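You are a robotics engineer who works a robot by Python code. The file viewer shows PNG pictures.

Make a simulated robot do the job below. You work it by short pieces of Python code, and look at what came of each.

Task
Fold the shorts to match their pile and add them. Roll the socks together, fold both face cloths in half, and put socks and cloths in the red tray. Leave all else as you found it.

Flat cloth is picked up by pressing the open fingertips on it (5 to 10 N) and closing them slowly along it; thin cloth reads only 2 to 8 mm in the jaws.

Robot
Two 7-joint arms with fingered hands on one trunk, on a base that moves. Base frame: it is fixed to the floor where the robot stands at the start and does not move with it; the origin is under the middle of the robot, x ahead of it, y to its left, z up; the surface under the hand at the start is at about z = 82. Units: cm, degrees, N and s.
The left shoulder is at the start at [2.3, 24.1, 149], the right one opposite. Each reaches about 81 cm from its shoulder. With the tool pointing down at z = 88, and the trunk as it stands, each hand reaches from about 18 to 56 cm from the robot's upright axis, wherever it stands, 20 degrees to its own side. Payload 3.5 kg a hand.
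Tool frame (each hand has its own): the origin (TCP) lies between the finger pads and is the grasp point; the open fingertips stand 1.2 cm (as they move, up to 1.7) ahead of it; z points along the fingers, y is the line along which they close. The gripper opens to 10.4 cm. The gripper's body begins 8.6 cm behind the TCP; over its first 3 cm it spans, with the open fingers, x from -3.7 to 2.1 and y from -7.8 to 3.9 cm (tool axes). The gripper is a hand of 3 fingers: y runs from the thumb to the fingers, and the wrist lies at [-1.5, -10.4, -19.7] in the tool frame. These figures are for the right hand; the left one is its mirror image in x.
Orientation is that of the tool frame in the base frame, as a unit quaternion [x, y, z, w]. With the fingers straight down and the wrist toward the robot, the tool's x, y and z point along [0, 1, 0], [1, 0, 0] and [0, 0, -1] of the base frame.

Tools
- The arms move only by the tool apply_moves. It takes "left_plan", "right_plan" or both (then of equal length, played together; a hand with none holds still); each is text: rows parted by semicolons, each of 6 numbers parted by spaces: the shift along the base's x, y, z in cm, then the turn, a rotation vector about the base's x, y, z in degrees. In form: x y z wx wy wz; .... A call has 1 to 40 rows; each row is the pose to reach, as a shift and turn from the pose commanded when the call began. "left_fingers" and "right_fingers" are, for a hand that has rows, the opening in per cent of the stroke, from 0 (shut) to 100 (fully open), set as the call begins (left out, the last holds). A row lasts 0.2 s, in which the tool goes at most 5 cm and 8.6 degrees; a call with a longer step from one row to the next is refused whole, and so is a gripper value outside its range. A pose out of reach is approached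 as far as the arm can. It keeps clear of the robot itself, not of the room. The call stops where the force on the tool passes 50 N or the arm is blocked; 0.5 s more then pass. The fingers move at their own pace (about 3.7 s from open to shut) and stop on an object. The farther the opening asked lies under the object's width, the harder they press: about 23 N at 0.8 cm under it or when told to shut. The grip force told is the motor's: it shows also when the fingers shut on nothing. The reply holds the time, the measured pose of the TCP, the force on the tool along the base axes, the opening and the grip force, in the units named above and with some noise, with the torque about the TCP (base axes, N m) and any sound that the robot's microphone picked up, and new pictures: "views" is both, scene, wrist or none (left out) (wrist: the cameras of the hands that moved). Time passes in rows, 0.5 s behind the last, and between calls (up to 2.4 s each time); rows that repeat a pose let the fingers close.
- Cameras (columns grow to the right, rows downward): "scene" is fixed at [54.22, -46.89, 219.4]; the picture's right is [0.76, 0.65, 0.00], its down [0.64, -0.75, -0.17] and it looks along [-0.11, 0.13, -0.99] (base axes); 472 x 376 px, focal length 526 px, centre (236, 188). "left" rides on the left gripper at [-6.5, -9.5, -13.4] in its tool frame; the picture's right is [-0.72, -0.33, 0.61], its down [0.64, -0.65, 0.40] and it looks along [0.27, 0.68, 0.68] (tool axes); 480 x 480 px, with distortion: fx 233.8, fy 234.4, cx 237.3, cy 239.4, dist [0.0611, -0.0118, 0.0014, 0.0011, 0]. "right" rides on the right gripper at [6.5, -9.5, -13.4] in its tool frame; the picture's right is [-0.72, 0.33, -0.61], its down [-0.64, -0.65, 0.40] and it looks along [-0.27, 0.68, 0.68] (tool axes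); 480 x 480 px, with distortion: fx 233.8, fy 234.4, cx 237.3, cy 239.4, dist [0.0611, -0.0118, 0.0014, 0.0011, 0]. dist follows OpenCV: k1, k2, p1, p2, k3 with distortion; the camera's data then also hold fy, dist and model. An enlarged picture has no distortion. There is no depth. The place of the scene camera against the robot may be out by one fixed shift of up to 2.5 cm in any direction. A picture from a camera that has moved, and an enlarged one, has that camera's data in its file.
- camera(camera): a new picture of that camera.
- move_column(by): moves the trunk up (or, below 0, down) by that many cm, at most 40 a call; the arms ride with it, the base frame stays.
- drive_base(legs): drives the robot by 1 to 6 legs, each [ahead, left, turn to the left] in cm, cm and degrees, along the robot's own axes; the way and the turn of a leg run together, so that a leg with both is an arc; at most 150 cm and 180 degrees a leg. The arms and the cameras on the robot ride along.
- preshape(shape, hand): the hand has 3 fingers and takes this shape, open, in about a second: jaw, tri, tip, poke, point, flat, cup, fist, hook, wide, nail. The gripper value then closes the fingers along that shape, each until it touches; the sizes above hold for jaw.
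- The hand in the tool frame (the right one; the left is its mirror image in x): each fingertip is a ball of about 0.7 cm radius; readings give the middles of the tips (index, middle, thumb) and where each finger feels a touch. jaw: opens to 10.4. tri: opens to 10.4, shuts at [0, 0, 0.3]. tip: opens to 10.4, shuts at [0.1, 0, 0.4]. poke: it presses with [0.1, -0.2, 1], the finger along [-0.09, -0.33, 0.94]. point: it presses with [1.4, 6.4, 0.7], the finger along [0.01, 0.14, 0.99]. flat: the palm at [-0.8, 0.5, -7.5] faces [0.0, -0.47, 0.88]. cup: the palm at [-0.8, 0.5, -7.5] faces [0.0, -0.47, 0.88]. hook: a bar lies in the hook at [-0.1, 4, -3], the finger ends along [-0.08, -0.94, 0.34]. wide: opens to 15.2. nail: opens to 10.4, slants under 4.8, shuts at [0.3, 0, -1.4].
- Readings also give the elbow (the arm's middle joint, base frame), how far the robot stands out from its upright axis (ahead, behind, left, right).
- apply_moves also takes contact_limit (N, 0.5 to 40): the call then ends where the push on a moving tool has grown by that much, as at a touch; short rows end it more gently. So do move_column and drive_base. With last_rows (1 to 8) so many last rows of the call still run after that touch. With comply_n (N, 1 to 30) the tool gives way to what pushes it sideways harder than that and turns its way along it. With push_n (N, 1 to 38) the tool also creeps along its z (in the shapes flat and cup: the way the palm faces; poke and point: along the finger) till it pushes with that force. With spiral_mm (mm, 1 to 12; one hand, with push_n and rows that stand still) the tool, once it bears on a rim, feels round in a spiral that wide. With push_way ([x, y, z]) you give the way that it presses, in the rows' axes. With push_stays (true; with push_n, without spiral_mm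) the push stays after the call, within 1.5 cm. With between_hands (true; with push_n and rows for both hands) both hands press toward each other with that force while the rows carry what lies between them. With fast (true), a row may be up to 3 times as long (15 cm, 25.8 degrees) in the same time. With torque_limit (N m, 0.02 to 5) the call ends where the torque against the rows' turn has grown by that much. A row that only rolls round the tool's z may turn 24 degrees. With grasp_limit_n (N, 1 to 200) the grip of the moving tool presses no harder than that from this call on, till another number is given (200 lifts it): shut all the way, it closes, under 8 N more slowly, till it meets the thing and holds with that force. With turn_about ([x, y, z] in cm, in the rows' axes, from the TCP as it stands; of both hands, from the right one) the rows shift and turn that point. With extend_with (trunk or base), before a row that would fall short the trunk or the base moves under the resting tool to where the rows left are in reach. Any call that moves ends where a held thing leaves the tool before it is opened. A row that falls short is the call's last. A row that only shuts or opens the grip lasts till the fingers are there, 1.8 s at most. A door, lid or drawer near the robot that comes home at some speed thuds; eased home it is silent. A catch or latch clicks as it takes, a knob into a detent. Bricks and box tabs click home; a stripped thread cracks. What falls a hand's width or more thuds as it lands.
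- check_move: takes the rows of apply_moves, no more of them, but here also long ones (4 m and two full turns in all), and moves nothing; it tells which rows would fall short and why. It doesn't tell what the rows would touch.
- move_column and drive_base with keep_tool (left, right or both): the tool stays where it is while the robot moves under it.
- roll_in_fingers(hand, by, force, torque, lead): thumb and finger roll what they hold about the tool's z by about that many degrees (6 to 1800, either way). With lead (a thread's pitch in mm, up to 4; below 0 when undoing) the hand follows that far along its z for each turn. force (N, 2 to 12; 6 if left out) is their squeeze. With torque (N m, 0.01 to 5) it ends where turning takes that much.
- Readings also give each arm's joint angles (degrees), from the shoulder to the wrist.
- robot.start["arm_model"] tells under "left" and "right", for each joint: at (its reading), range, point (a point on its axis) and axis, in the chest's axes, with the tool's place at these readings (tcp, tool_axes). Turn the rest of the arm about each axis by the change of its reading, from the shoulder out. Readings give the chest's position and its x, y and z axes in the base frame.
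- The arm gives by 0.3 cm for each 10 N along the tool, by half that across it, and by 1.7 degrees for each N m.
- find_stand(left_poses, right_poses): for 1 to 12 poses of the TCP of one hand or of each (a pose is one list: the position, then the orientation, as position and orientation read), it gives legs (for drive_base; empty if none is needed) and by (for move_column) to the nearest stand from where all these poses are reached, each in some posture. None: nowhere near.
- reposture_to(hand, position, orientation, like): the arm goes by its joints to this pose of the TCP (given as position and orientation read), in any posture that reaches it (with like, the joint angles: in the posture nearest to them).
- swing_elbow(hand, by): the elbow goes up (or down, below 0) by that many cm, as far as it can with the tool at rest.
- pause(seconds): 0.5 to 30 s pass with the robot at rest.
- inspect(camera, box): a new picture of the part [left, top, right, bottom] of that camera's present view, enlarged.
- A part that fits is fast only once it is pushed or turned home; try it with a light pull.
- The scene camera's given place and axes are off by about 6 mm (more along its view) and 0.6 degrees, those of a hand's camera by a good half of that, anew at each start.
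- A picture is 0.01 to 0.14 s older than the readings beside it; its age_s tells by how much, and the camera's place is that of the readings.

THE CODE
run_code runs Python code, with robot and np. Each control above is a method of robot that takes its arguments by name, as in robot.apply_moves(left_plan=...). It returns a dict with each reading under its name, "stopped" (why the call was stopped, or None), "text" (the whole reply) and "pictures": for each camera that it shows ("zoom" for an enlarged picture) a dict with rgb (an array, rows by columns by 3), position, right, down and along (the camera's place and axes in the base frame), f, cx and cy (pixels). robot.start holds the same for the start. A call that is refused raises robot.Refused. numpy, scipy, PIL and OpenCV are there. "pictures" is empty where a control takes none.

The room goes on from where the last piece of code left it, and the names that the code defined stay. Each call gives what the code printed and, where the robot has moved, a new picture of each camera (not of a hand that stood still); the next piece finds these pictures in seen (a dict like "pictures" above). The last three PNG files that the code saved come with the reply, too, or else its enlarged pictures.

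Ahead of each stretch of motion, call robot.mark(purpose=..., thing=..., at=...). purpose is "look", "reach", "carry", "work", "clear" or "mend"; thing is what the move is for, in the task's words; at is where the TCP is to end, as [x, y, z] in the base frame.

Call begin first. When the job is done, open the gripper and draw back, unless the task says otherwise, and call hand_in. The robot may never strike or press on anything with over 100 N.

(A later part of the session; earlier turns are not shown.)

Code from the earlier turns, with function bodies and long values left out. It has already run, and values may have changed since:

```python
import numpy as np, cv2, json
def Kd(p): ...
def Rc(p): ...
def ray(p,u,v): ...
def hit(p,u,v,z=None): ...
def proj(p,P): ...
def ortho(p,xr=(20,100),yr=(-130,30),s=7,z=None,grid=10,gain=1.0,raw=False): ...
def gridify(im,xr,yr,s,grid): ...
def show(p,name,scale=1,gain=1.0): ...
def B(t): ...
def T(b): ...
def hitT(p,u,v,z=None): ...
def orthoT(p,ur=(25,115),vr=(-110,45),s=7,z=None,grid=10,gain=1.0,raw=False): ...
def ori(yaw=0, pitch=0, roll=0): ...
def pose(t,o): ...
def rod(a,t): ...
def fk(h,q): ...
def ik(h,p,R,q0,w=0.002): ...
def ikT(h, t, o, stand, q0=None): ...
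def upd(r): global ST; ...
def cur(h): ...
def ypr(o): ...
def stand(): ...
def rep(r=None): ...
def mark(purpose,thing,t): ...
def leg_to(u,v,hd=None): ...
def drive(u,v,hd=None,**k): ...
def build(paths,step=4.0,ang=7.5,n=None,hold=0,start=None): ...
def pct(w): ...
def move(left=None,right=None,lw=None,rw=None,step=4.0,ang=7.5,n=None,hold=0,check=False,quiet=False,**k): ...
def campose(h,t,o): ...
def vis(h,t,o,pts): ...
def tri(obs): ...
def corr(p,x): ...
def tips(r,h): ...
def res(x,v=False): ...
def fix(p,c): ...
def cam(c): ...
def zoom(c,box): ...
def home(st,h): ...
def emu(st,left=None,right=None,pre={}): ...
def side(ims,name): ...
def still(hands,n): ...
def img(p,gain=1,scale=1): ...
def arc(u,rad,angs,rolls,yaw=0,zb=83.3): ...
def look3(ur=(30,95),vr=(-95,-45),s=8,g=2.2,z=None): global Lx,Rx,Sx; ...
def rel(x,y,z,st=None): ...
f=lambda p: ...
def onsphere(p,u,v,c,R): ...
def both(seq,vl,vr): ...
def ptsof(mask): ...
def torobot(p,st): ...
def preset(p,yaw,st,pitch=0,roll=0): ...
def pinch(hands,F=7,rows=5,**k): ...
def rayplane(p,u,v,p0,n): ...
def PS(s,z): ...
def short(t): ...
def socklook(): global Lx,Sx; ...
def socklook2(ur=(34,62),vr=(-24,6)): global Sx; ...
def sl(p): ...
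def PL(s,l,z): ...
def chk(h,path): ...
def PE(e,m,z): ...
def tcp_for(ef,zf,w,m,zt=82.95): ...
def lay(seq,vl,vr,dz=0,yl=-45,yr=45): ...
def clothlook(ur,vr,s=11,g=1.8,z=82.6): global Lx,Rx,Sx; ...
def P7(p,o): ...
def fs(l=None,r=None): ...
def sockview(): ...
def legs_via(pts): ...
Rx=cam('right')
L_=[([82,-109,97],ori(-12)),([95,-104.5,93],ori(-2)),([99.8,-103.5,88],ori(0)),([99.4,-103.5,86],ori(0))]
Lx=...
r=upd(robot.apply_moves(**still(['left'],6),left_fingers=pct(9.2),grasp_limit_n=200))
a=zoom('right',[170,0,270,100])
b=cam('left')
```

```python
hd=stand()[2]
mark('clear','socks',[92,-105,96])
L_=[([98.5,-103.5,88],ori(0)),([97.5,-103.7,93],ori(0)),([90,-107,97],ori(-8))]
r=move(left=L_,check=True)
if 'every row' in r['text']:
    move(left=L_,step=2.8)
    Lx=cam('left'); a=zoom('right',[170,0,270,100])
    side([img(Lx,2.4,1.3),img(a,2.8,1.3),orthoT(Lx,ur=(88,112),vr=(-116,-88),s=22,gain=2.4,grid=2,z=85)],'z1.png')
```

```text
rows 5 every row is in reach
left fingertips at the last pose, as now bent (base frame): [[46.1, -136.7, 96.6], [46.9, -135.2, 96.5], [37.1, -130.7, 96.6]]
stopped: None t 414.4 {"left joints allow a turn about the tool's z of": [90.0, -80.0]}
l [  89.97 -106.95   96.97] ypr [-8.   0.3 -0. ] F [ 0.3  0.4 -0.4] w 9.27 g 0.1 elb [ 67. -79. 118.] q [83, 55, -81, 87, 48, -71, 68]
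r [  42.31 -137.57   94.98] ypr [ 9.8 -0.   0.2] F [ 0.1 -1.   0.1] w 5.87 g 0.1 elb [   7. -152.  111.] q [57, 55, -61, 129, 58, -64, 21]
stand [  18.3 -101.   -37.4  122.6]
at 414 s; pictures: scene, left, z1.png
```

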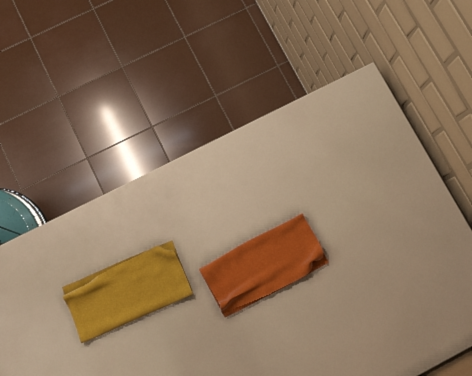

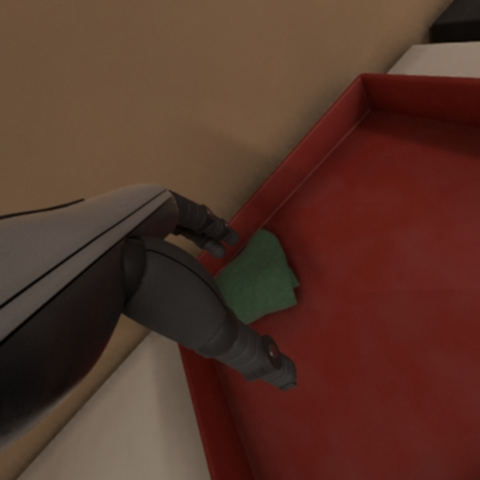

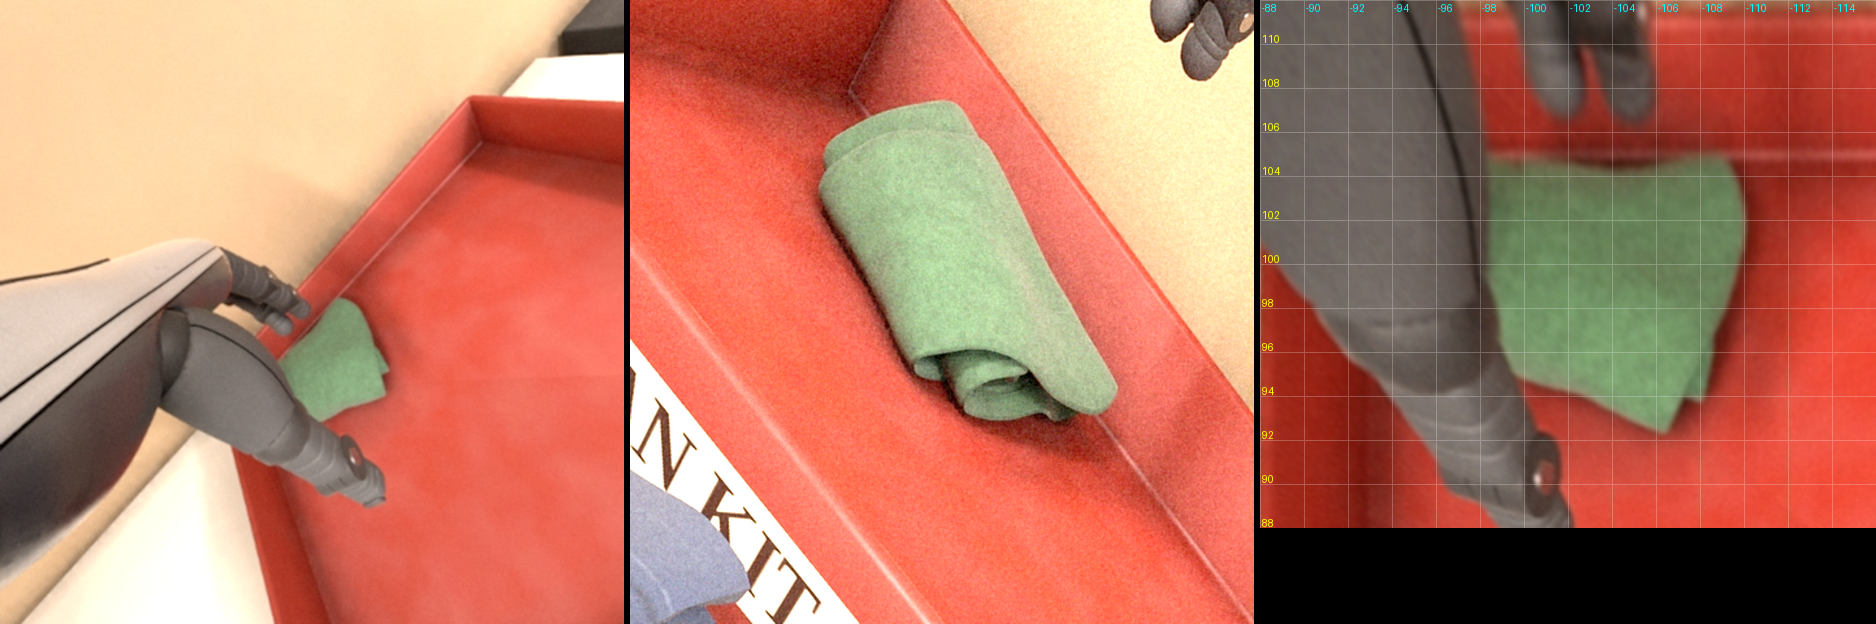

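```python
Sy=zoom('scene',[50,220,210,348]); So=zoom('scene',[185,200,345,328])
side([orthoT(So,ur=(57,81),vr=(-34,4),s=22,gain=1.7,grid=2,z=83.2),orthoT(Sy,ur=(47,71),vr=(-67,-29),s=22,gain=1.7,grid=2,z=83.2)],'z1.png')
```

```text
at 414 s; pictures: z1.png
```

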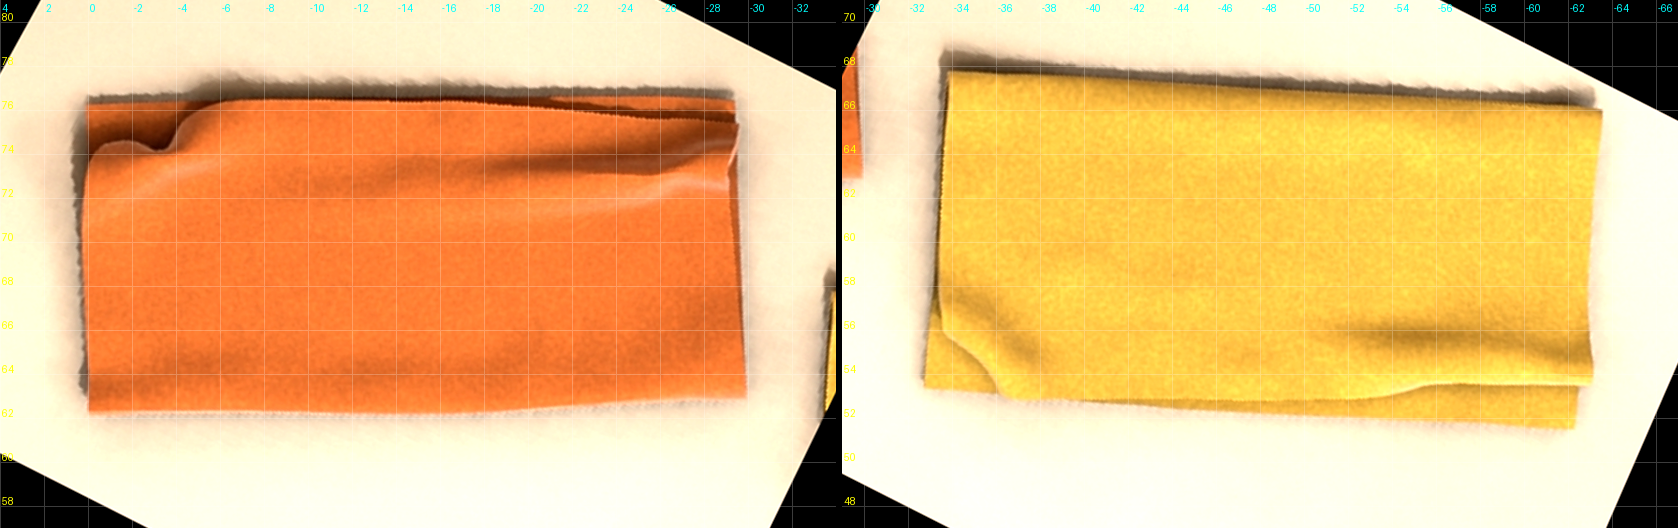

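```python
hd=stand()[2]
L_=[(rel(53,11.4,96),ori(hd))]; R_=[(rel(53,-11.4,96),ori(hd))]
r=move(left=L_,right=R_,check=True)
if 'every row' in r['text']:
    mark('reach','yellow face cloth',[65,-48.7,84.5])
    move(left=L_,right=R_,lw=4.0,rw=4.0,step=4.5)
    lg=legs_via([(8,-84,-14),(10.5,-45.6,-3.3)]); print(lg)
    r=upd(robot.drive_base(legs=lg)); rep(r)
    clothlook((45,78),(-70,-27),s=12,z=83.2)
```

```text
rows 8 every row is in reach
left fingertips at the last pose, as now bent (base frame): [[16.4, -145.5, 95.6], [17.8, -144.6, 95.6], [11.6, -135.8, 95.7]]
right fingertips at the last pose, as now bent (base frame): [[-3.1, -154.7, 95.6], [-4.6, -155.5, 95.6], [-7.4, -148.5, 95.7]]
stopped: None t 416.2 {"left joints allow a turn about the tool's z of": [150.0, -140.0], "right joints allow a turn about the tool's z of": [140.0, -150.0]}
l [  67.37 -124.15   96.  ] ypr [-37.5   0.1   0.2] F [ 0.3  0.  -0.5] w 4.06 g 0.1 elb [ 67. -90. 116.] q [82, 34, -85, 108, 42, -81, 76]
r [  53.46 -142.19   96.12] ypr [-37.8   0.2  -0.1] F [ 0.2 -0.6 -0.7] w 3.96 g 0.1 elb [  20. -148.  108.] q [63, 29, -61, 108, 31, -92, 62]
stand [  18.3 -101.   -37.4  122.6]
[[-16.76, 10.88, 23.4], [-3.31, 38.39, 10.7]]
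stopped: None t 419.9 {}
l [ 64.57 -37.66  95.95] ypr [-3.5  0.1  0.1] F [0.4 0.3 0. ] w 4.09 g 0.1 elb [ 45.  -9. 116.] q [82, 35, -85, 108, 42, -80, 76]
r [ 63.19 -60.42  96.04] ypr [-3.4  0.1 -0.1] F [ 0.3 -0.7 -0.3] w 3.96 g 0.1 elb [ 38. -84. 108.] q [63, 30, -61, 108, 31, -91, 61]
stand [ 11.2 -45.7  -3.6 122.5]
at 420 s; pictures: scene, right, left, o1.png, a.png
```

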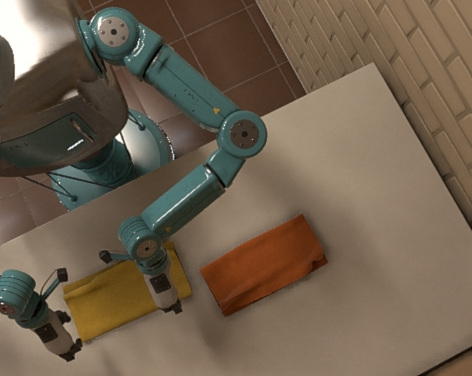

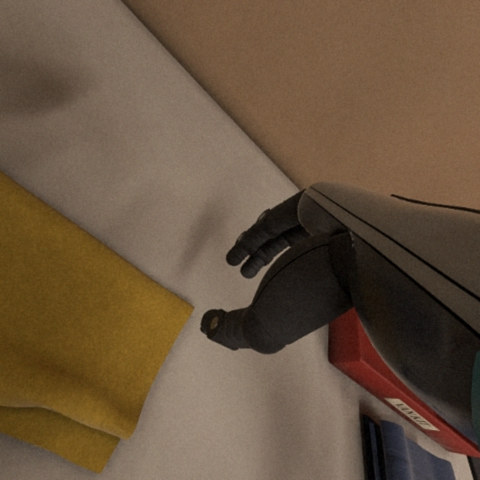

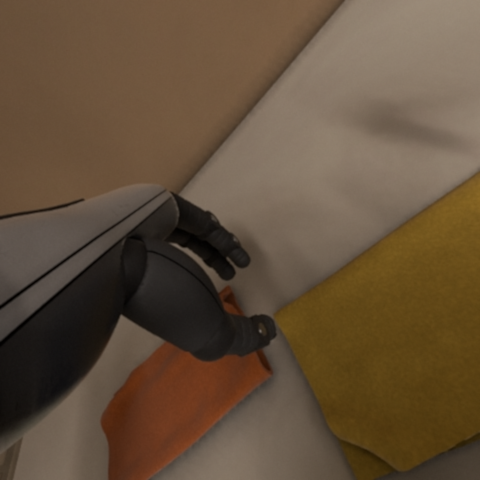

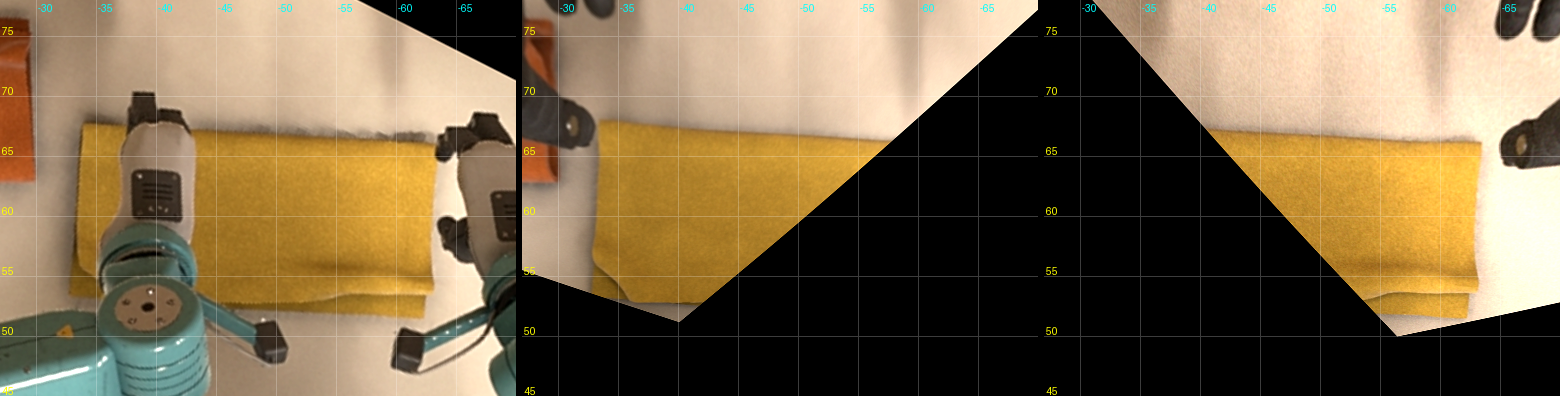

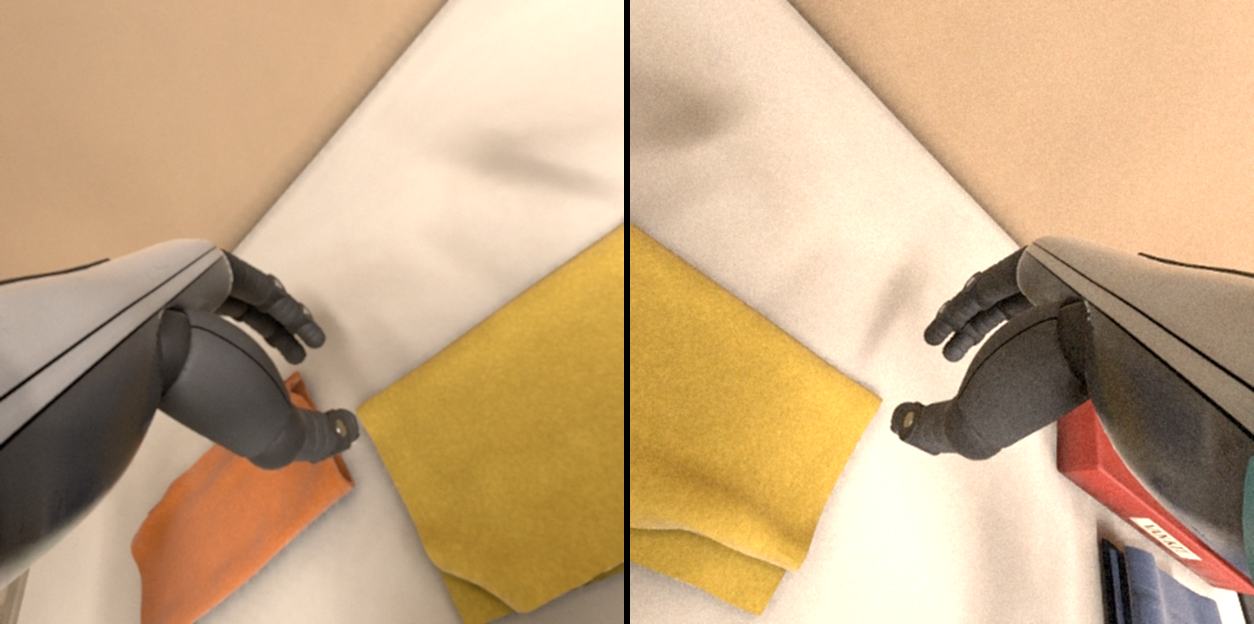

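```python
L_=[([65.7,-37.3,88],ori(-3.3)),([65.75,-37.3,84.5],ori(-3.3))]; R_=[([64.4,-60.1,88],ori(-3.3)),([64.45,-60.1,84.5],ori(-3.3))]
move(left=L_,right=R_,step=3.2,quiet=True)
pinch(['left','right'],F=7,rows=5)
a=zoom('left',[170,200,370,400]); b=zoom('right',[110,200,310,400]); Sx=zoom('scene',[0,150,300,376])
side([img(a,2,1.3),img(b,2,1.3),orthoT(Sx,ur=(45,78),vr=(-70,-27),s=14,gain=1.6,grid=5,z=83.2)],'z1.png')
```

```text
stopped: None t 423.1 {'left_mean force': [0.01, 0.27, 1.89], 'right_mean force': [-0.23, -0.61, 1.39], "left joints allow a turn about the tool's z of": [50.0, -110.0], "right joints allow a turn about the tool's z of": [100.0, -120.0]}
l [ 65.77 -37.32  83.62] ypr [-3.5  0.1 -0.1] F [-0.3  0.3  5.4] w 4.12 g 0.1 elb [ 44. -11. 110.] q [70, 31, -91, 95, 29, -66, 79]
r [ 64.49 -59.89  83.51] ypr [-3.4  0.1  0.1] F [-0.8 -1.5  7.7] w 3.99 g 0.0 elb [ 36. -82. 104.] q [53, 26, -67, 94, 20, -74, 62]
stand [ 11.  -45.4  -3.6 122.6]
stopped: None t 426.0 {'left_mean force': [-1.66, 0.25, 6.17], 'right_mean force': [-1.21, 0.67, 7.09], "left joints allow a turn about the tool's z of": [50.0, -110.0], "right joints allow a turn about the tool's z of": [100.0, -110.0]}
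l [ 65.64 -37.42  83.58] ypr [-3.5  0.1 -0.1] F [-1.8 -0.3  6.5] w 0.07 g 23.1 elb [ 44. -11. 110.] q [70, 31, -91, 95, 29, -66, 79]
r [ 64.39 -59.83  83.52] ypr [-3.3 -0.   0.2] F [-1.4  0.5  7.5] w 0.0 g 23.0 elb [ 36. -82. 104.] q [53, 26, -67, 94, 20, -74, 62]
stand [ 11.  -45.4  -3.6 122.5]
[[[-0.63, -0.02, 0.28], [0.81, -0.17, 0.25], [-0.02, -1.92, 0.35]], [[0.58, -0.01, 0.32], [-1.19, -0.06, 0.34], [0.05, -1.95, 0.28]]]
at 426 s; pictures: scene, right, left, z1.png
```

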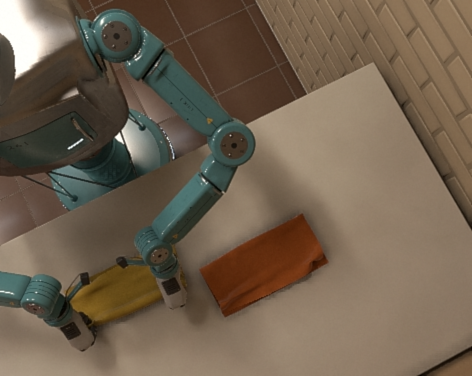

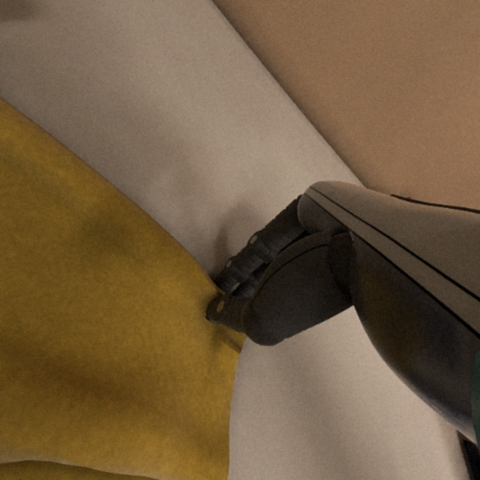

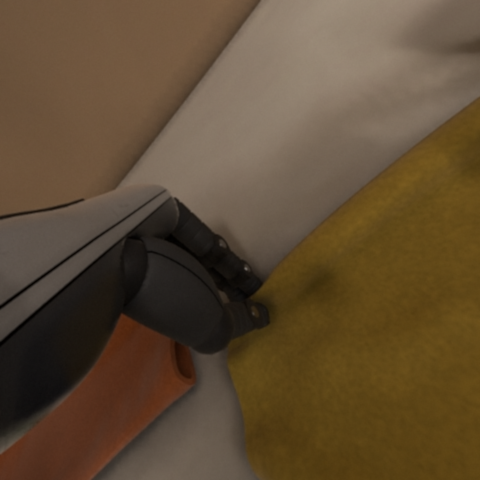

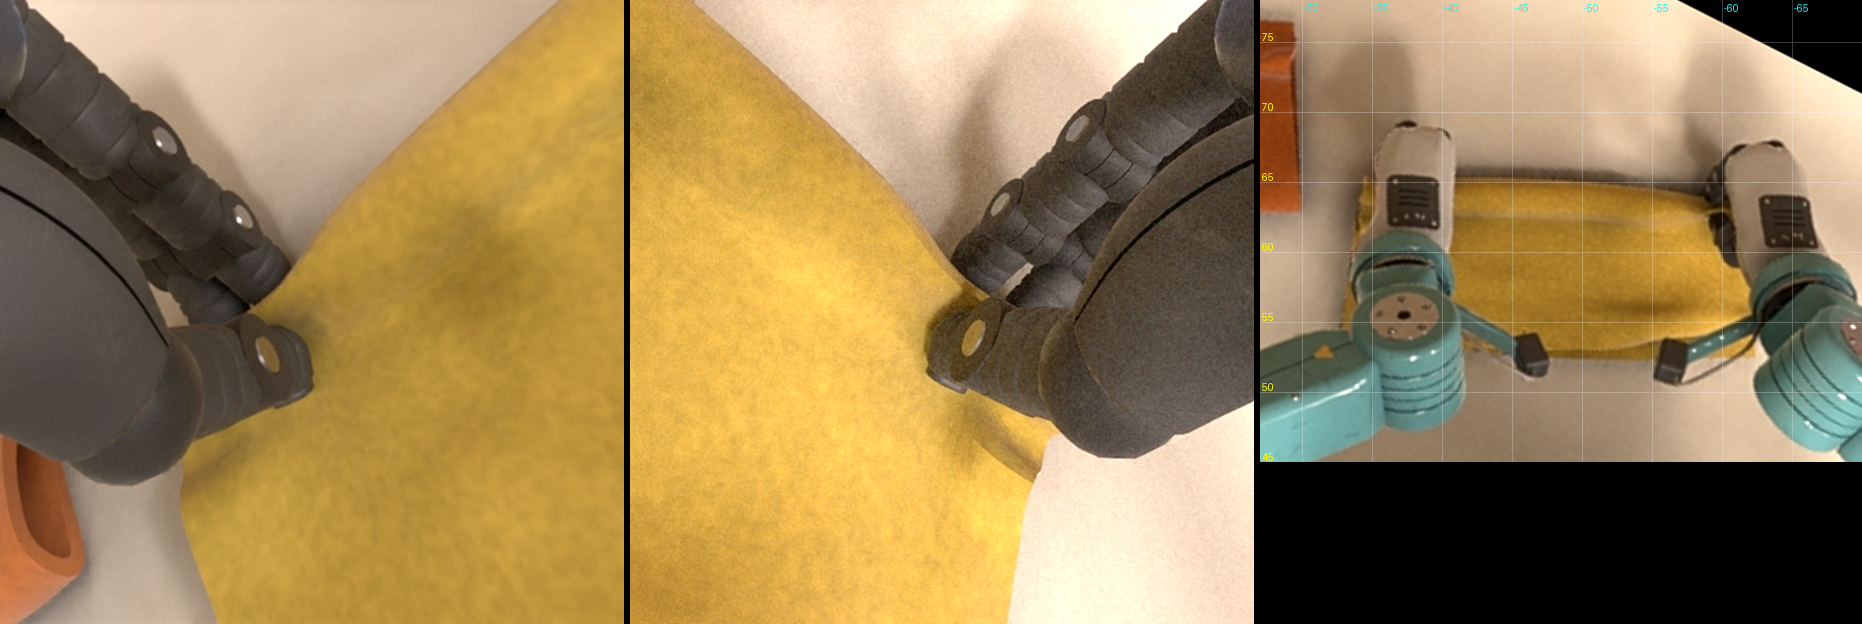

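```python
hd=stand()[2]
mark('carry','yellow face cloth',[88,-111.5,85])
L_=[(rel(54,11.3,88),ori(hd)),(rel(53,11.3,96),ori(hd)),(rel(54,11.3,104),ori(hd))]; R_=[(rel(54,-11.3,88),ori(hd)),(rel(53,-11.3,96),ori(hd)),(rel(54,-11.3,104),ori(hd))]
print(L_[0][0],R_[0][0])
r=move(left=L_,right=R_,check=True)
if 'every row' in r['text']:
    move(left=L_,right=R_,step=3.0)
    Lx=cam('left');Rx=cam('right');Sx=zoom('scene',[20,220,220,376])
    side([img(Lx,2,1.3),img(Rx,2,1.3),img(Sx,1.7,1.4)],'z1.png')
```

```text
[ 65.56495563 -37.52000648  88.        ] [ 64.14588989 -60.07541055  88.        ]
rows 6 every row is in reach
left fingertips at the last pose, as now bent (base frame): [[45.9, -60.4, 103.3], [46.4, -59.1, 103.3], [44.4, -59.0, 103.3]]
right fingertips at the last pose, as now bent (base frame): [[36.2, -79.8, 103.2], [35.3, -81.4, 103.1], [34.2, -79.5, 103.2]]
stopped: None t 427.9 {"left joints allow a turn about the tool's z of": [140.0, -130.0], "right joints allow a turn about the tool's z of": [130.0, -140.0]}
l [ 65.67 -37.42 103.66] ypr [-3.5  0.1  0.1] F [-0.5 -2.5 -0.8] w 0.07 g 22.7 elb [ 46.  -9. 120.] q [90, 34, -80, 107, 52, -86, 71]
r [ 64.17 -60.18 103.56] ypr [-3.4  0.1 -0.1] F [ 0.7  1.6 -0.9] w 0.0 g 23.0 elb [ 41. -83. 112.] q [71, 26, -56, 107, 38, -100, 58]
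stand [ 11.  -45.4  -3.6 122.5]
at 431 s; pictures: scene, right, left, z1.png
```

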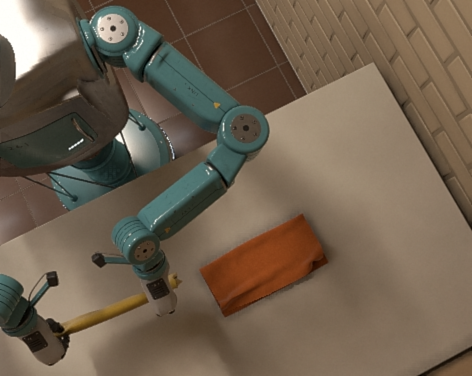

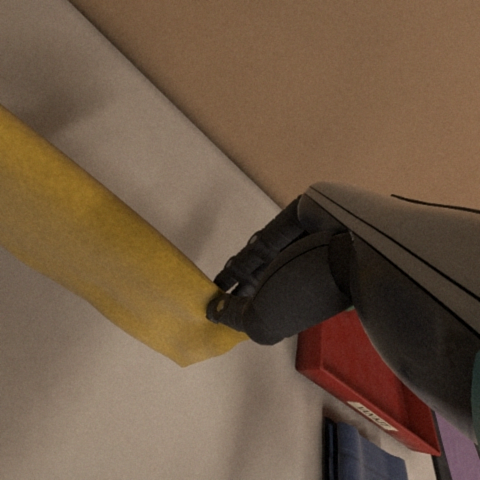

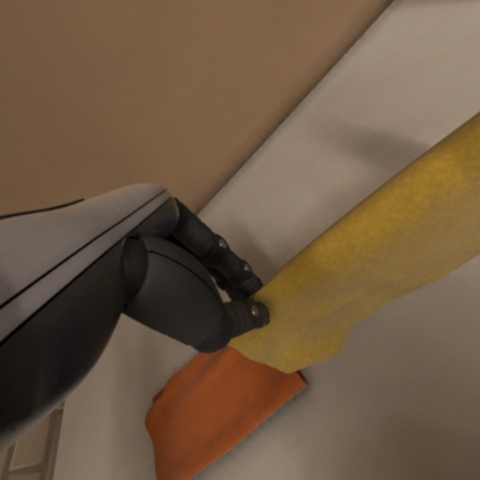

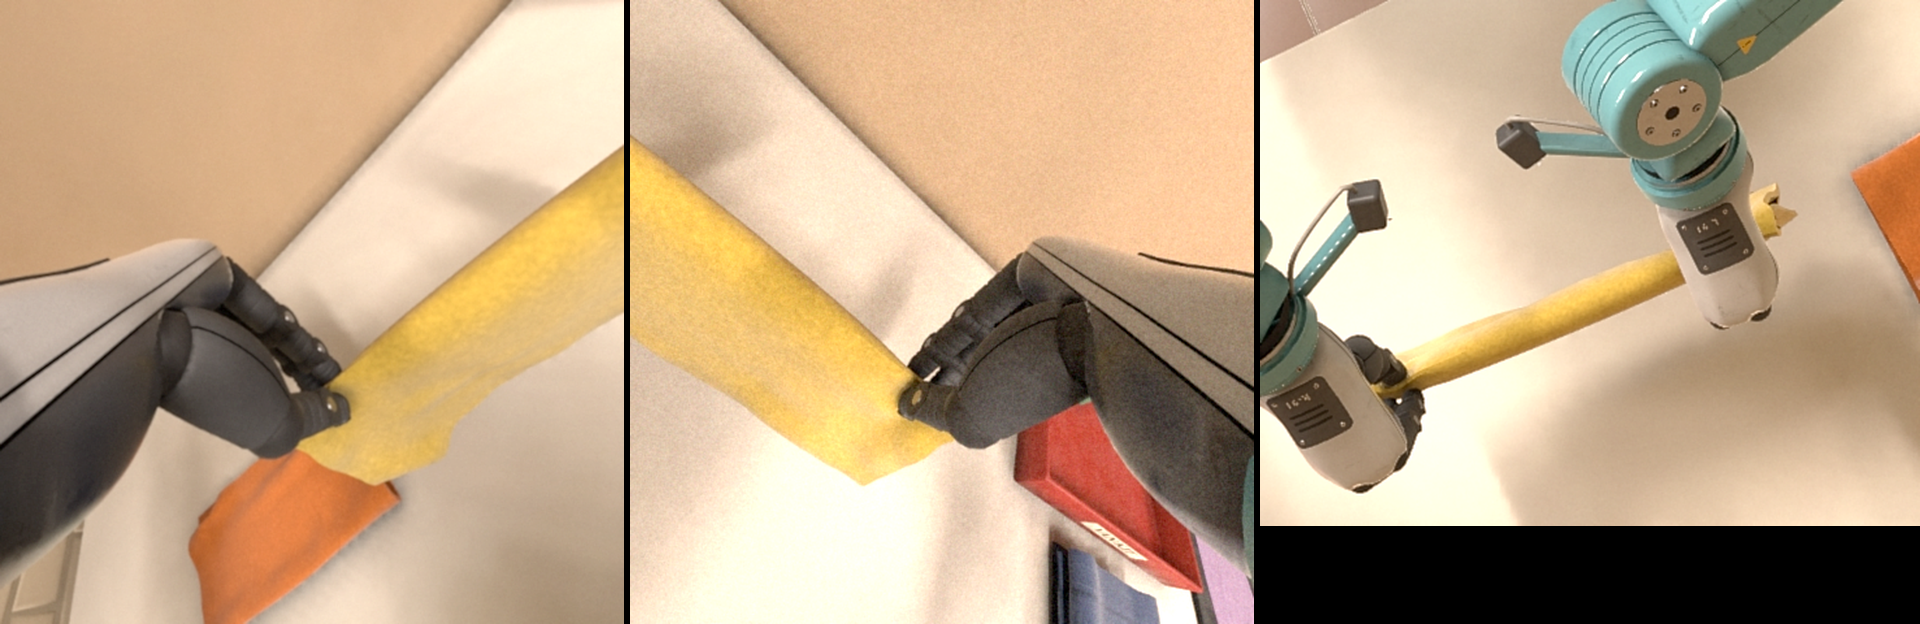

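```python
a=zoom('left',[220,270,380,430]); b=zoom('right',[130,270,290,430]); c=zoom('scene',[160,262,200,294])
side([img(a,2,1.2),img(b,2,1.2),img(c,1.7,1.4)],'z1.png')
for st in [(19,-111.5,0,122.6),(20,-111.5,0,122.6),(21,-111.5,0,122.6)]:
    out=[]
    for u,z,pit in ((87,84.6,0),(88.5,84.6,0),(88.5,84.6,8),(88.5,84.6,15),(90,85,15),(92,96,10),(92,96,20),(94,96,20)):
        t=emu(st,left=[([76,-100.2,100],ori(0)),([u,-100.2,z],ori(0,pit))],right=[([76,-122.8,100],ori(0)),([u,-122.8,z],ori(0,pit))])
        out.append(short(t))
    print(st,out)
```

```text
(19, -111.5, 0, 122.6) ['ok', 'ok', 'ok', 'ok', 'ok', 'ok', 'ok', 'ok']
(20, -111.5, 0, 122.6) ['ok', 'ok', 'ok', 'ok', 'ok', 'ok', 'ok', 'ok']
(21, -111.5, 0, 122.6) ['ok', 'ok', 'ok', 'ok', 'ok', 'ok', 'ok', 'ok']
at 432 s; pictures: scene, z1.png
```

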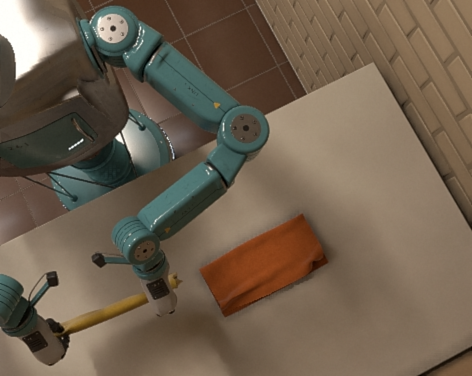

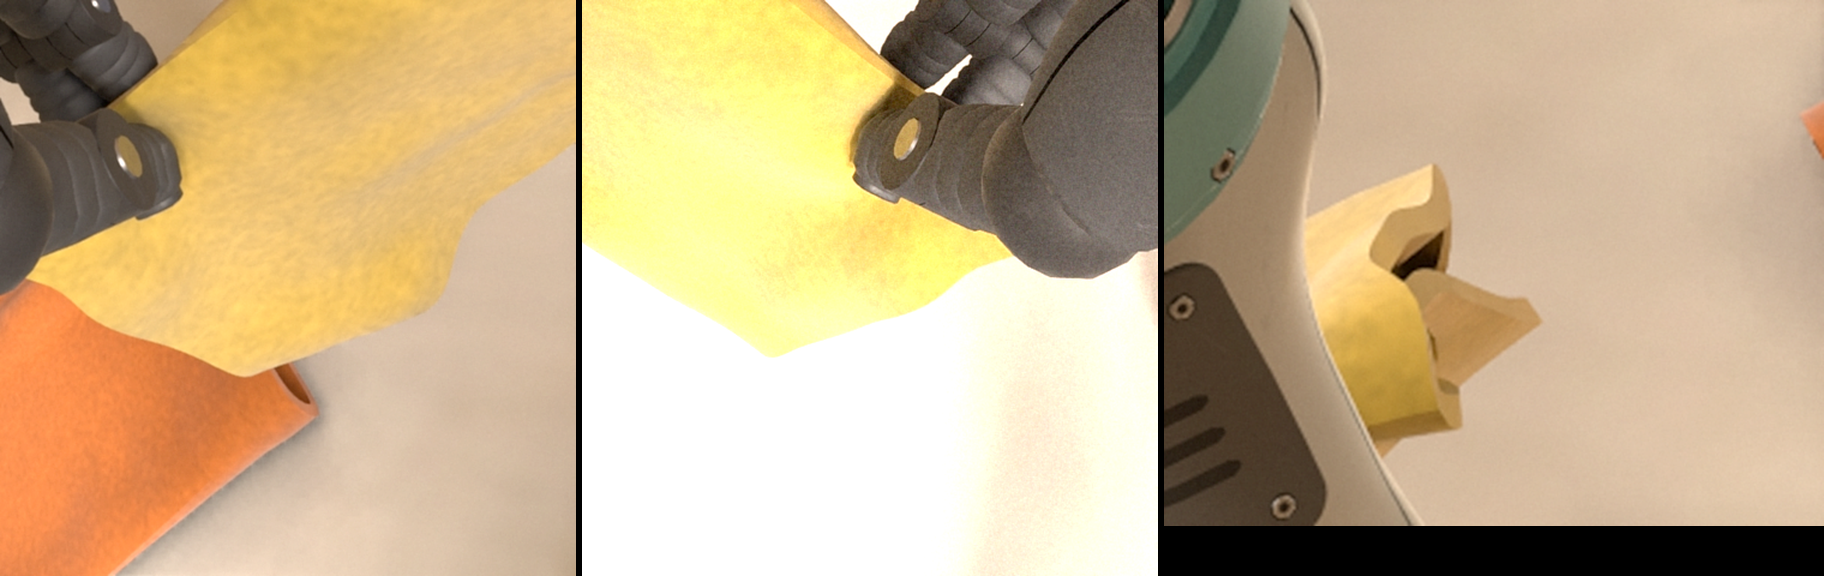

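```python
mark('mend','yellow face cloth',[65,-48.8,104])
dl=B(np.array([0,-0.3,0])); dr=B(np.array([0,0.3,0]))
zs=[4,12,12,0,11,0,0]
pl=lambda d:'; '.join(f'{d[0]:.2f} {d[1]:.2f} {z} 0 0 0' for z in zs)
c=robot.check_move(left_plan=pl(dl),right_plan=pl(dr)); print(c['text'][:200])
if c['text'].startswith('every row'):
    r=upd(robot.apply_moves(left_plan=pl(dl),right_plan=pl(dr),fast=True)); rep(r)
    a=zoom('left',[220,270,380,430]); b=zoom('right',[130,270,290,430]); c=zoom('scene',[160,262,200,294])
    side([img(a,2,1.2),img(b,1.6,1.2),img(c,1.7,1.4)],'z1.png')
```

```text
every row is in reach
left fingertips at the last pose, as now bent (base frame): [[45.8, -60.7, 103.3], [46.3, -59.4, 103.3], [44.3, -59.3, 103.3]]
right fingertips at the last pose, as now bent (bas
stopped: None t 434.4 {"left joints allow a turn about the tool's z of": [140.0, -130.0], "right joints allow a turn about the tool's z of": [130.0, -140.0]}
l [ 65.67 -37.72 103.64] ypr [-3.5  0.1  0.1] F [ 0.1 -0.2 -0.3] w 0.07 g 23.3 elb [ 46.  -9. 120.] q [90, 33, -79, 107, 51, -86, 71]
r [ 64.1  -59.93 103.53] ypr [-3.4  0.1 -0.1] F [ 0.6  0.2 -0.3] w 0.0 g 22.9 elb [ 41. -85. 115.] q [79, 30, -66, 107, 44, -94, 65]
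stand [ 11.  -45.4  -3.6 122.5]
at 437 s; pictures: scene, z1.png
```

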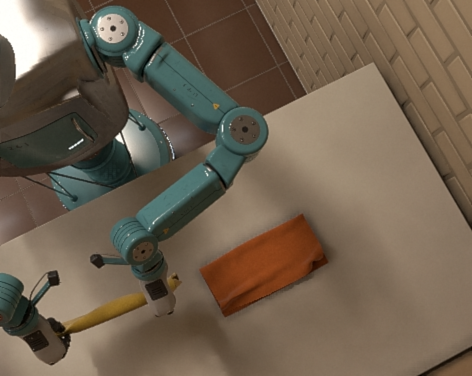

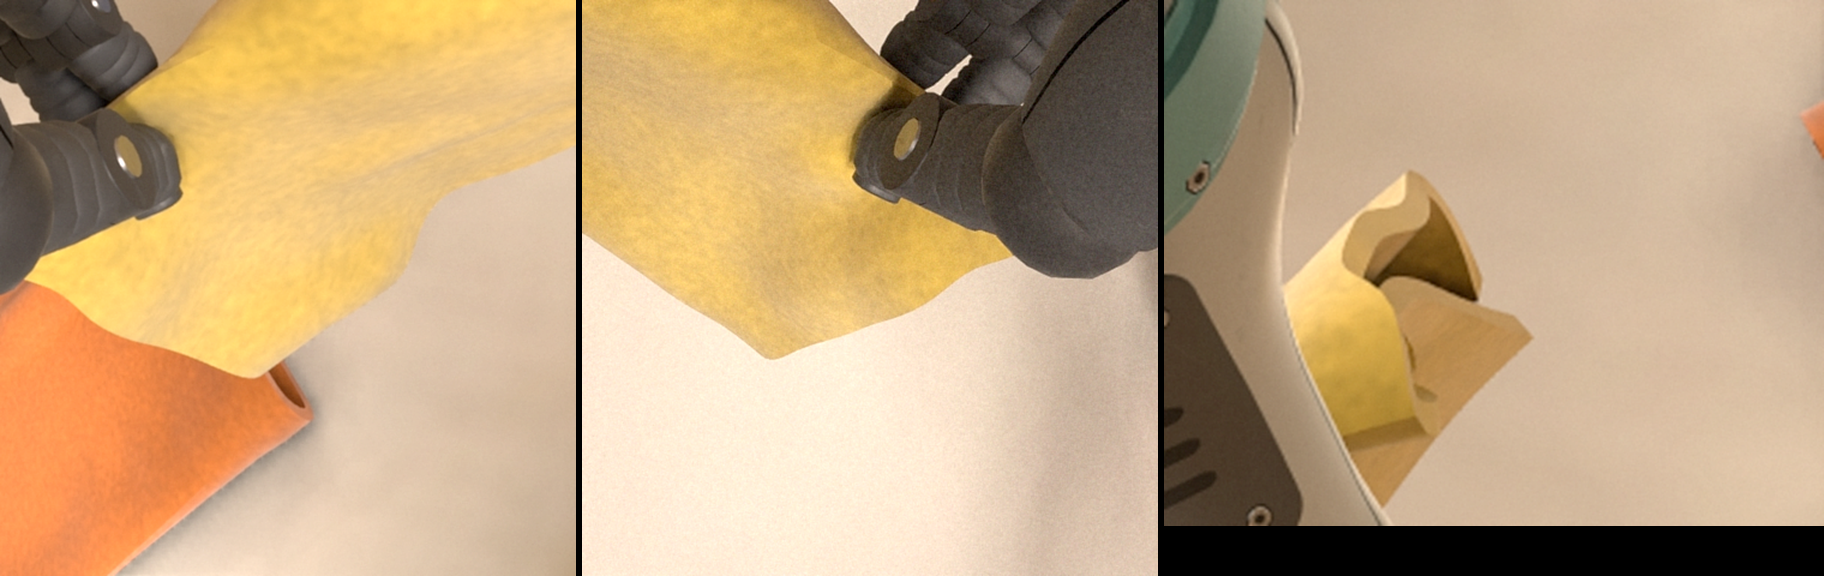

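```python
zs=[14,14,0,0,14,0,0]
pl='; '.join(f'0 0 {z} 0 0 0' for z in zs)
c=robot.check_move(left_plan=pl,right_plan=pl); print(c['text'][:100])
if c['text'].startswith('every row'):
    r=upd(robot.apply_moves(left_plan=pl,right_plan=pl,fast=True)); rep(r)
    a=zoom('left',[220,270,380,430]); b=zoom('right',[130,270,290,430]); c=zoom('scene',[160,262,200,294])
    side([img(a,2,1.2),img(b,1.6,1.2),img(c,1.7,1.4)],'z1.png')
```

```text
every row is in reach
left fingertips at the last pose, as now bent (base frame): [[45.8, -60.7, 103
stopped: None t 439.3 {"left joints allow a turn about the tool's z of": [140.0, -130.0], "right joints allow a turn about the tool's z of": [130.0, -140.0]}
l [ 65.62 -37.7  103.7 ] ypr [-3.4  0.1  0.1] F [-0.1 -0.4 -0.4] w 0.07 g 23.1 elb [ 46.  -9. 120.] q [90, 33, -80, 107, 51, -87, 72]
r [ 64.08 -59.98 103.59] ypr [-3.5 -0.   0. ] F [ 0.6  0.6 -0.8] w 0.0 g 23.3 elb [ 41. -84. 115.] q [79, 30, -66, 107, 44, -94, 65]
stand [ 11.  -45.4  -3.6 122.5]
at 442 s; pictures: scene, z1.png
```

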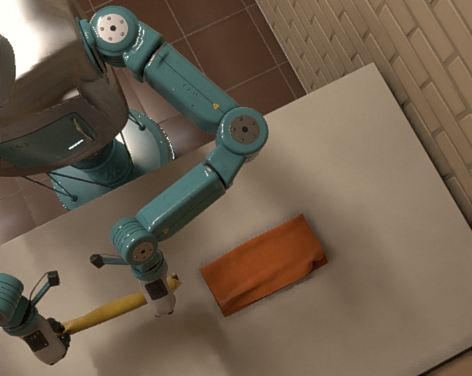

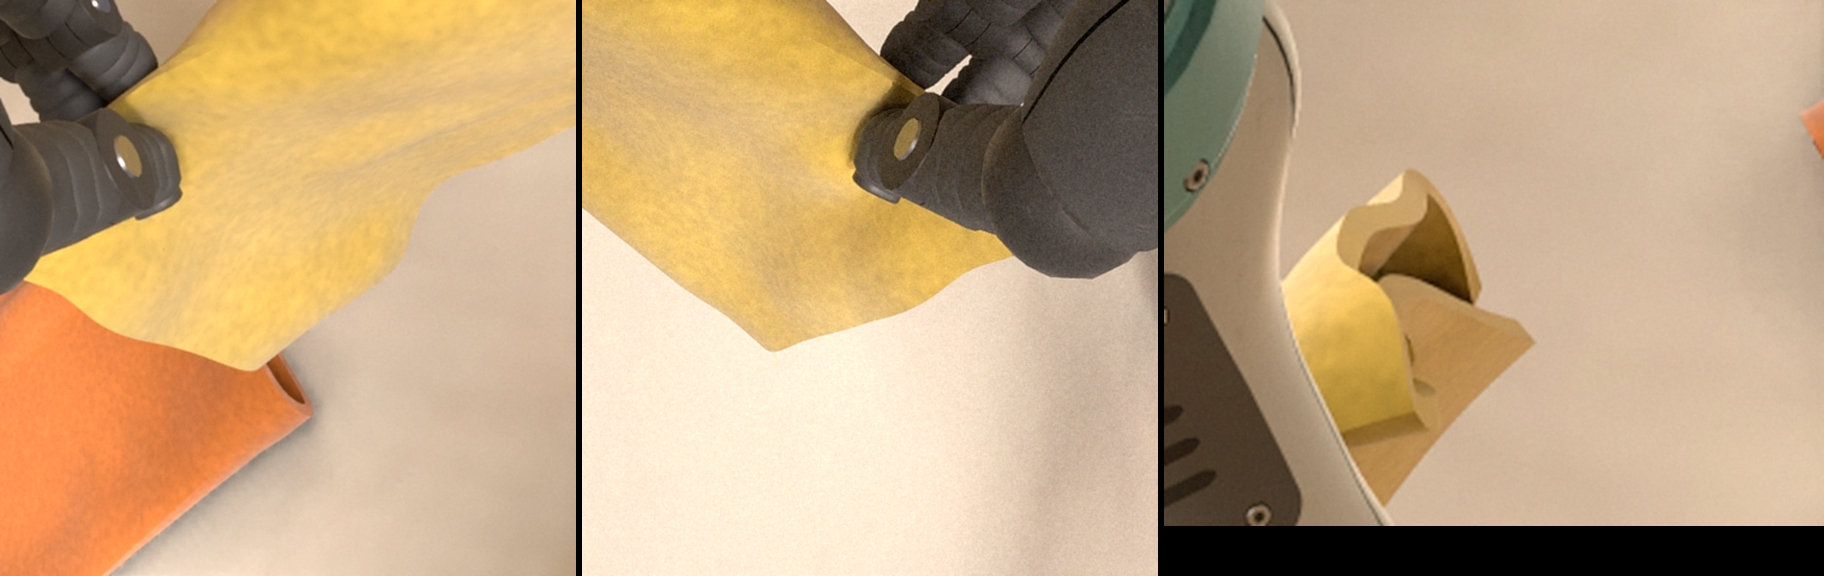

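```python
hd=stand()[2]
mark('mend','yellow face cloth',[60,-48.5,104])
seq=[(55,98.5),(52.5,95),(48.5,91.5),(45,89.5)]
L_=[(rel(x,11.15,z),ori(hd)) for x,z in seq]; R_=[(rel(x,-11.15,z),ori(hd)) for x,z in seq]
r=move(left=L_,right=R_,check=True)
if r['text'].startswith('every row'):
    move(left=L_,right=R_,step=2.4)
    clothlook((45,78),(-70,-27),s=12,z=83.2)
```

```text
rows 5 every row is in reach
left fingertips at the last pose, as now bent (base frame): [[37.6, -56.6, 89.1], [38.2, -55.3, 89.1], [36.2, -55.2, 89.1]]
right fingertips at the last pose, as now bent (base frame): [[28.3, -75.6, 89.1], [27.5, -77.0, 89.0], [26.4, -75.3, 89.1]]
stopped: None t 444.3 {"left joints allow a turn about the tool's z of": [230.0, -90.0], "right joints allow a turn about the tool's z of": [90.0, -240.0]}
l [ 56.66 -37.13  89.49] ypr [-3.4 -0.   0.2] F [ 0.  -0.1 -0.2] w 0.07 g 22.8 elb [ 43.  -7. 112.] q [72, 38, -91, 122, 29, -85, 88]
r [ 55.27 -59.4   89.47] ypr [-3.5 -0.1  0.1] F [ 0.6 -0.3 -0.9] w 0.0 g 22.8 elb [ 36. -87. 108.] q [60, 36, -77, 121, 24, -89, 78]
stand [ 11.  -45.4  -3.6 122.6]
at 444 s; pictures: scene, right, left, o1.png, a.png
```

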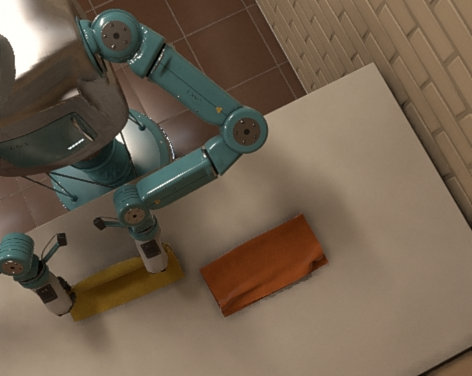

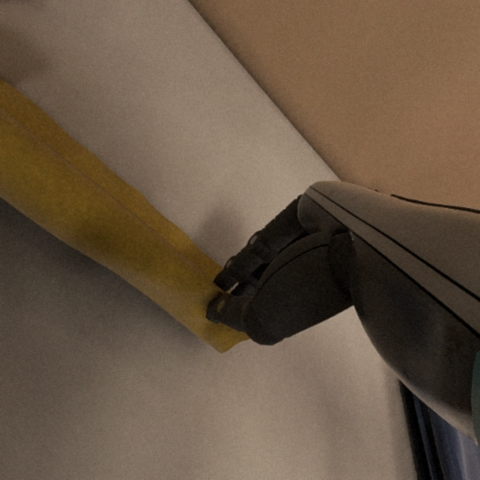

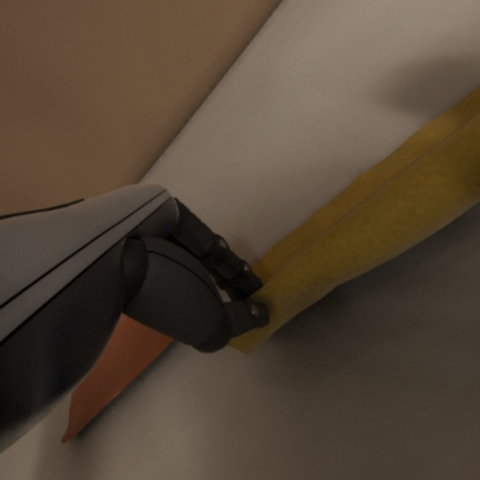

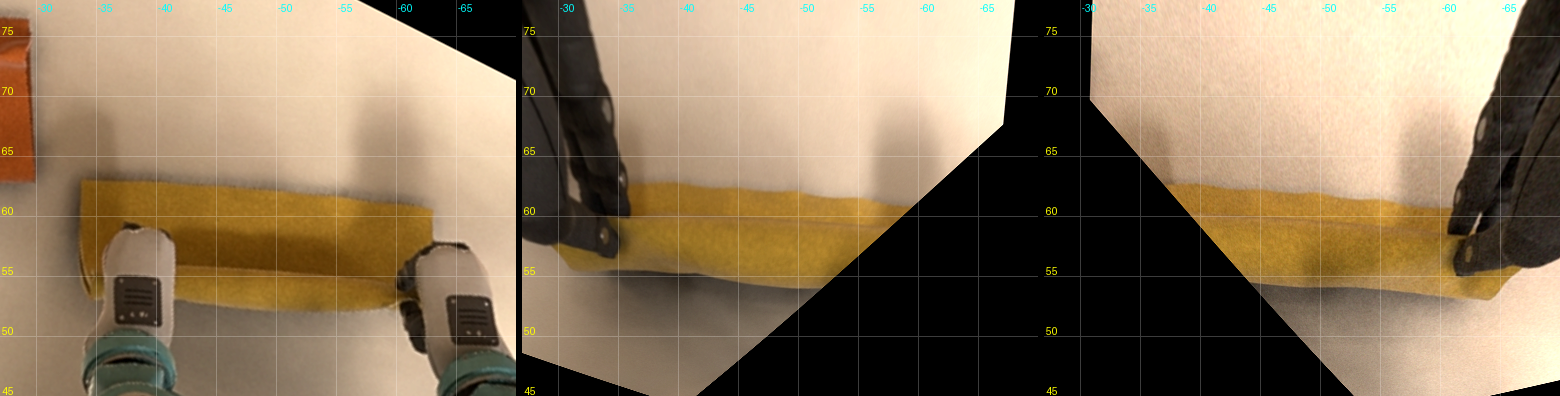

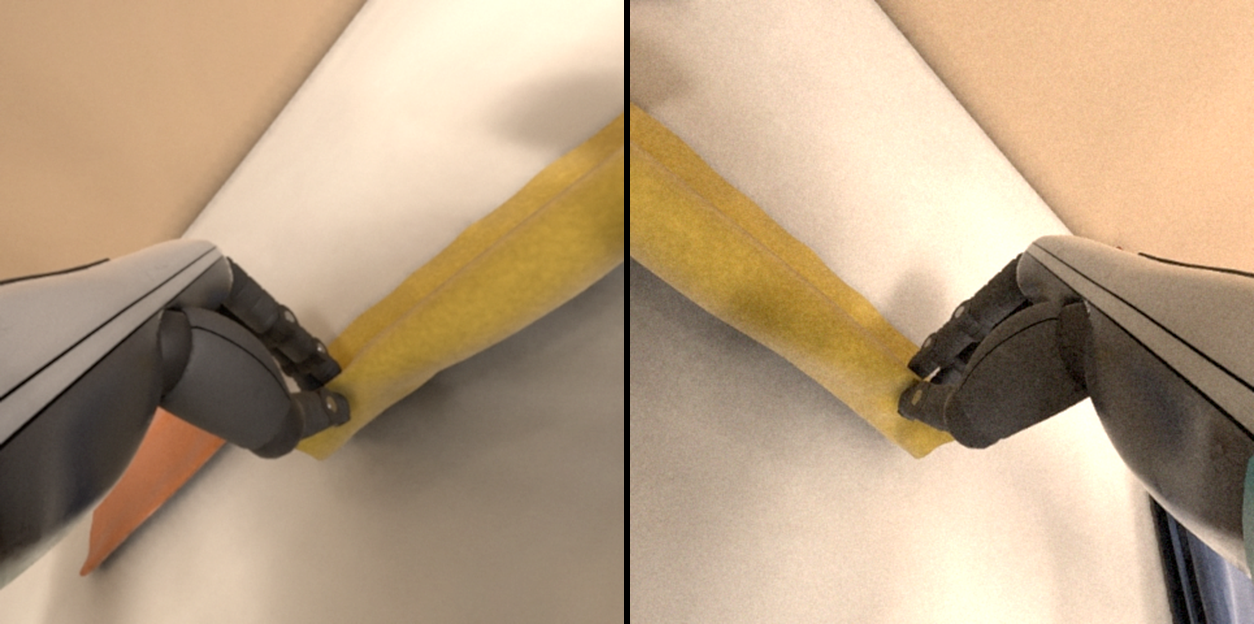

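```python
mark('carry','yellow face cloth',[88,-111.5,85])
seq=[(45.5,94),(48,99.5),(54,104.5)]
L_=[(rel(x,11.15,z),ori(hd)) for x,z in seq]; R_=[(rel(x,-11.15,z),ori(hd)) for x,z in seq]
r=move(left=L_,right=R_,check=True)
if r['text'].startswith('rows') or r['text'].startswith('every row'):
    move(left=L_,right=R_,step=3)
    a=zoom('left',[220,270,380,430]); b=zoom('right',[130,270,290,430]); c=zoom('scene',[160,262,200,294])
    side([img(a,2,1.2),img(b,1.6,1.2),img(c,1.7,1.4)],'z1.png')
```

```text
rows 5 every row is in reach
left fingertips at the last pose, as now bent (base frame): [[45.6, -60.6, 104.1], [46.2, -59.3, 104.1], [44.2, -59.2, 104.1]]
right fingertips at the last pose, as now bent (base frame): [[36.3, -79.5, 104.1], [35.5, -80.9, 104.1], [34.4, -79.2, 104.1]]
stopped: None t 446.1 {"left joints allow a turn about the tool's z of": [140.0, -130.0], "right joints allow a turn about the tool's z of": [120.0, -140.0]}
l [ 65.57 -37.72 104.42] ypr [-3.7 -0.3 -0.1] F [-0.4  0.3 -0.5] w 0.07 g 23.2 elb [ 46.  -9. 120.] q [90, 33, -78, 107, 52, -87, 71]
r [ 64.18 -59.86 104.46] ypr [-3.5 -0.  -0.3] F [-0.3  0.2 -1.2] w 0.0 g 22.8 elb [ 41. -84. 115.] q [79, 29, -64, 107, 44, -96, 64]
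stand [ 11.  -45.4  -3.6 122.6]
at 449 s; pictures: scene, right, left, z1.png
```

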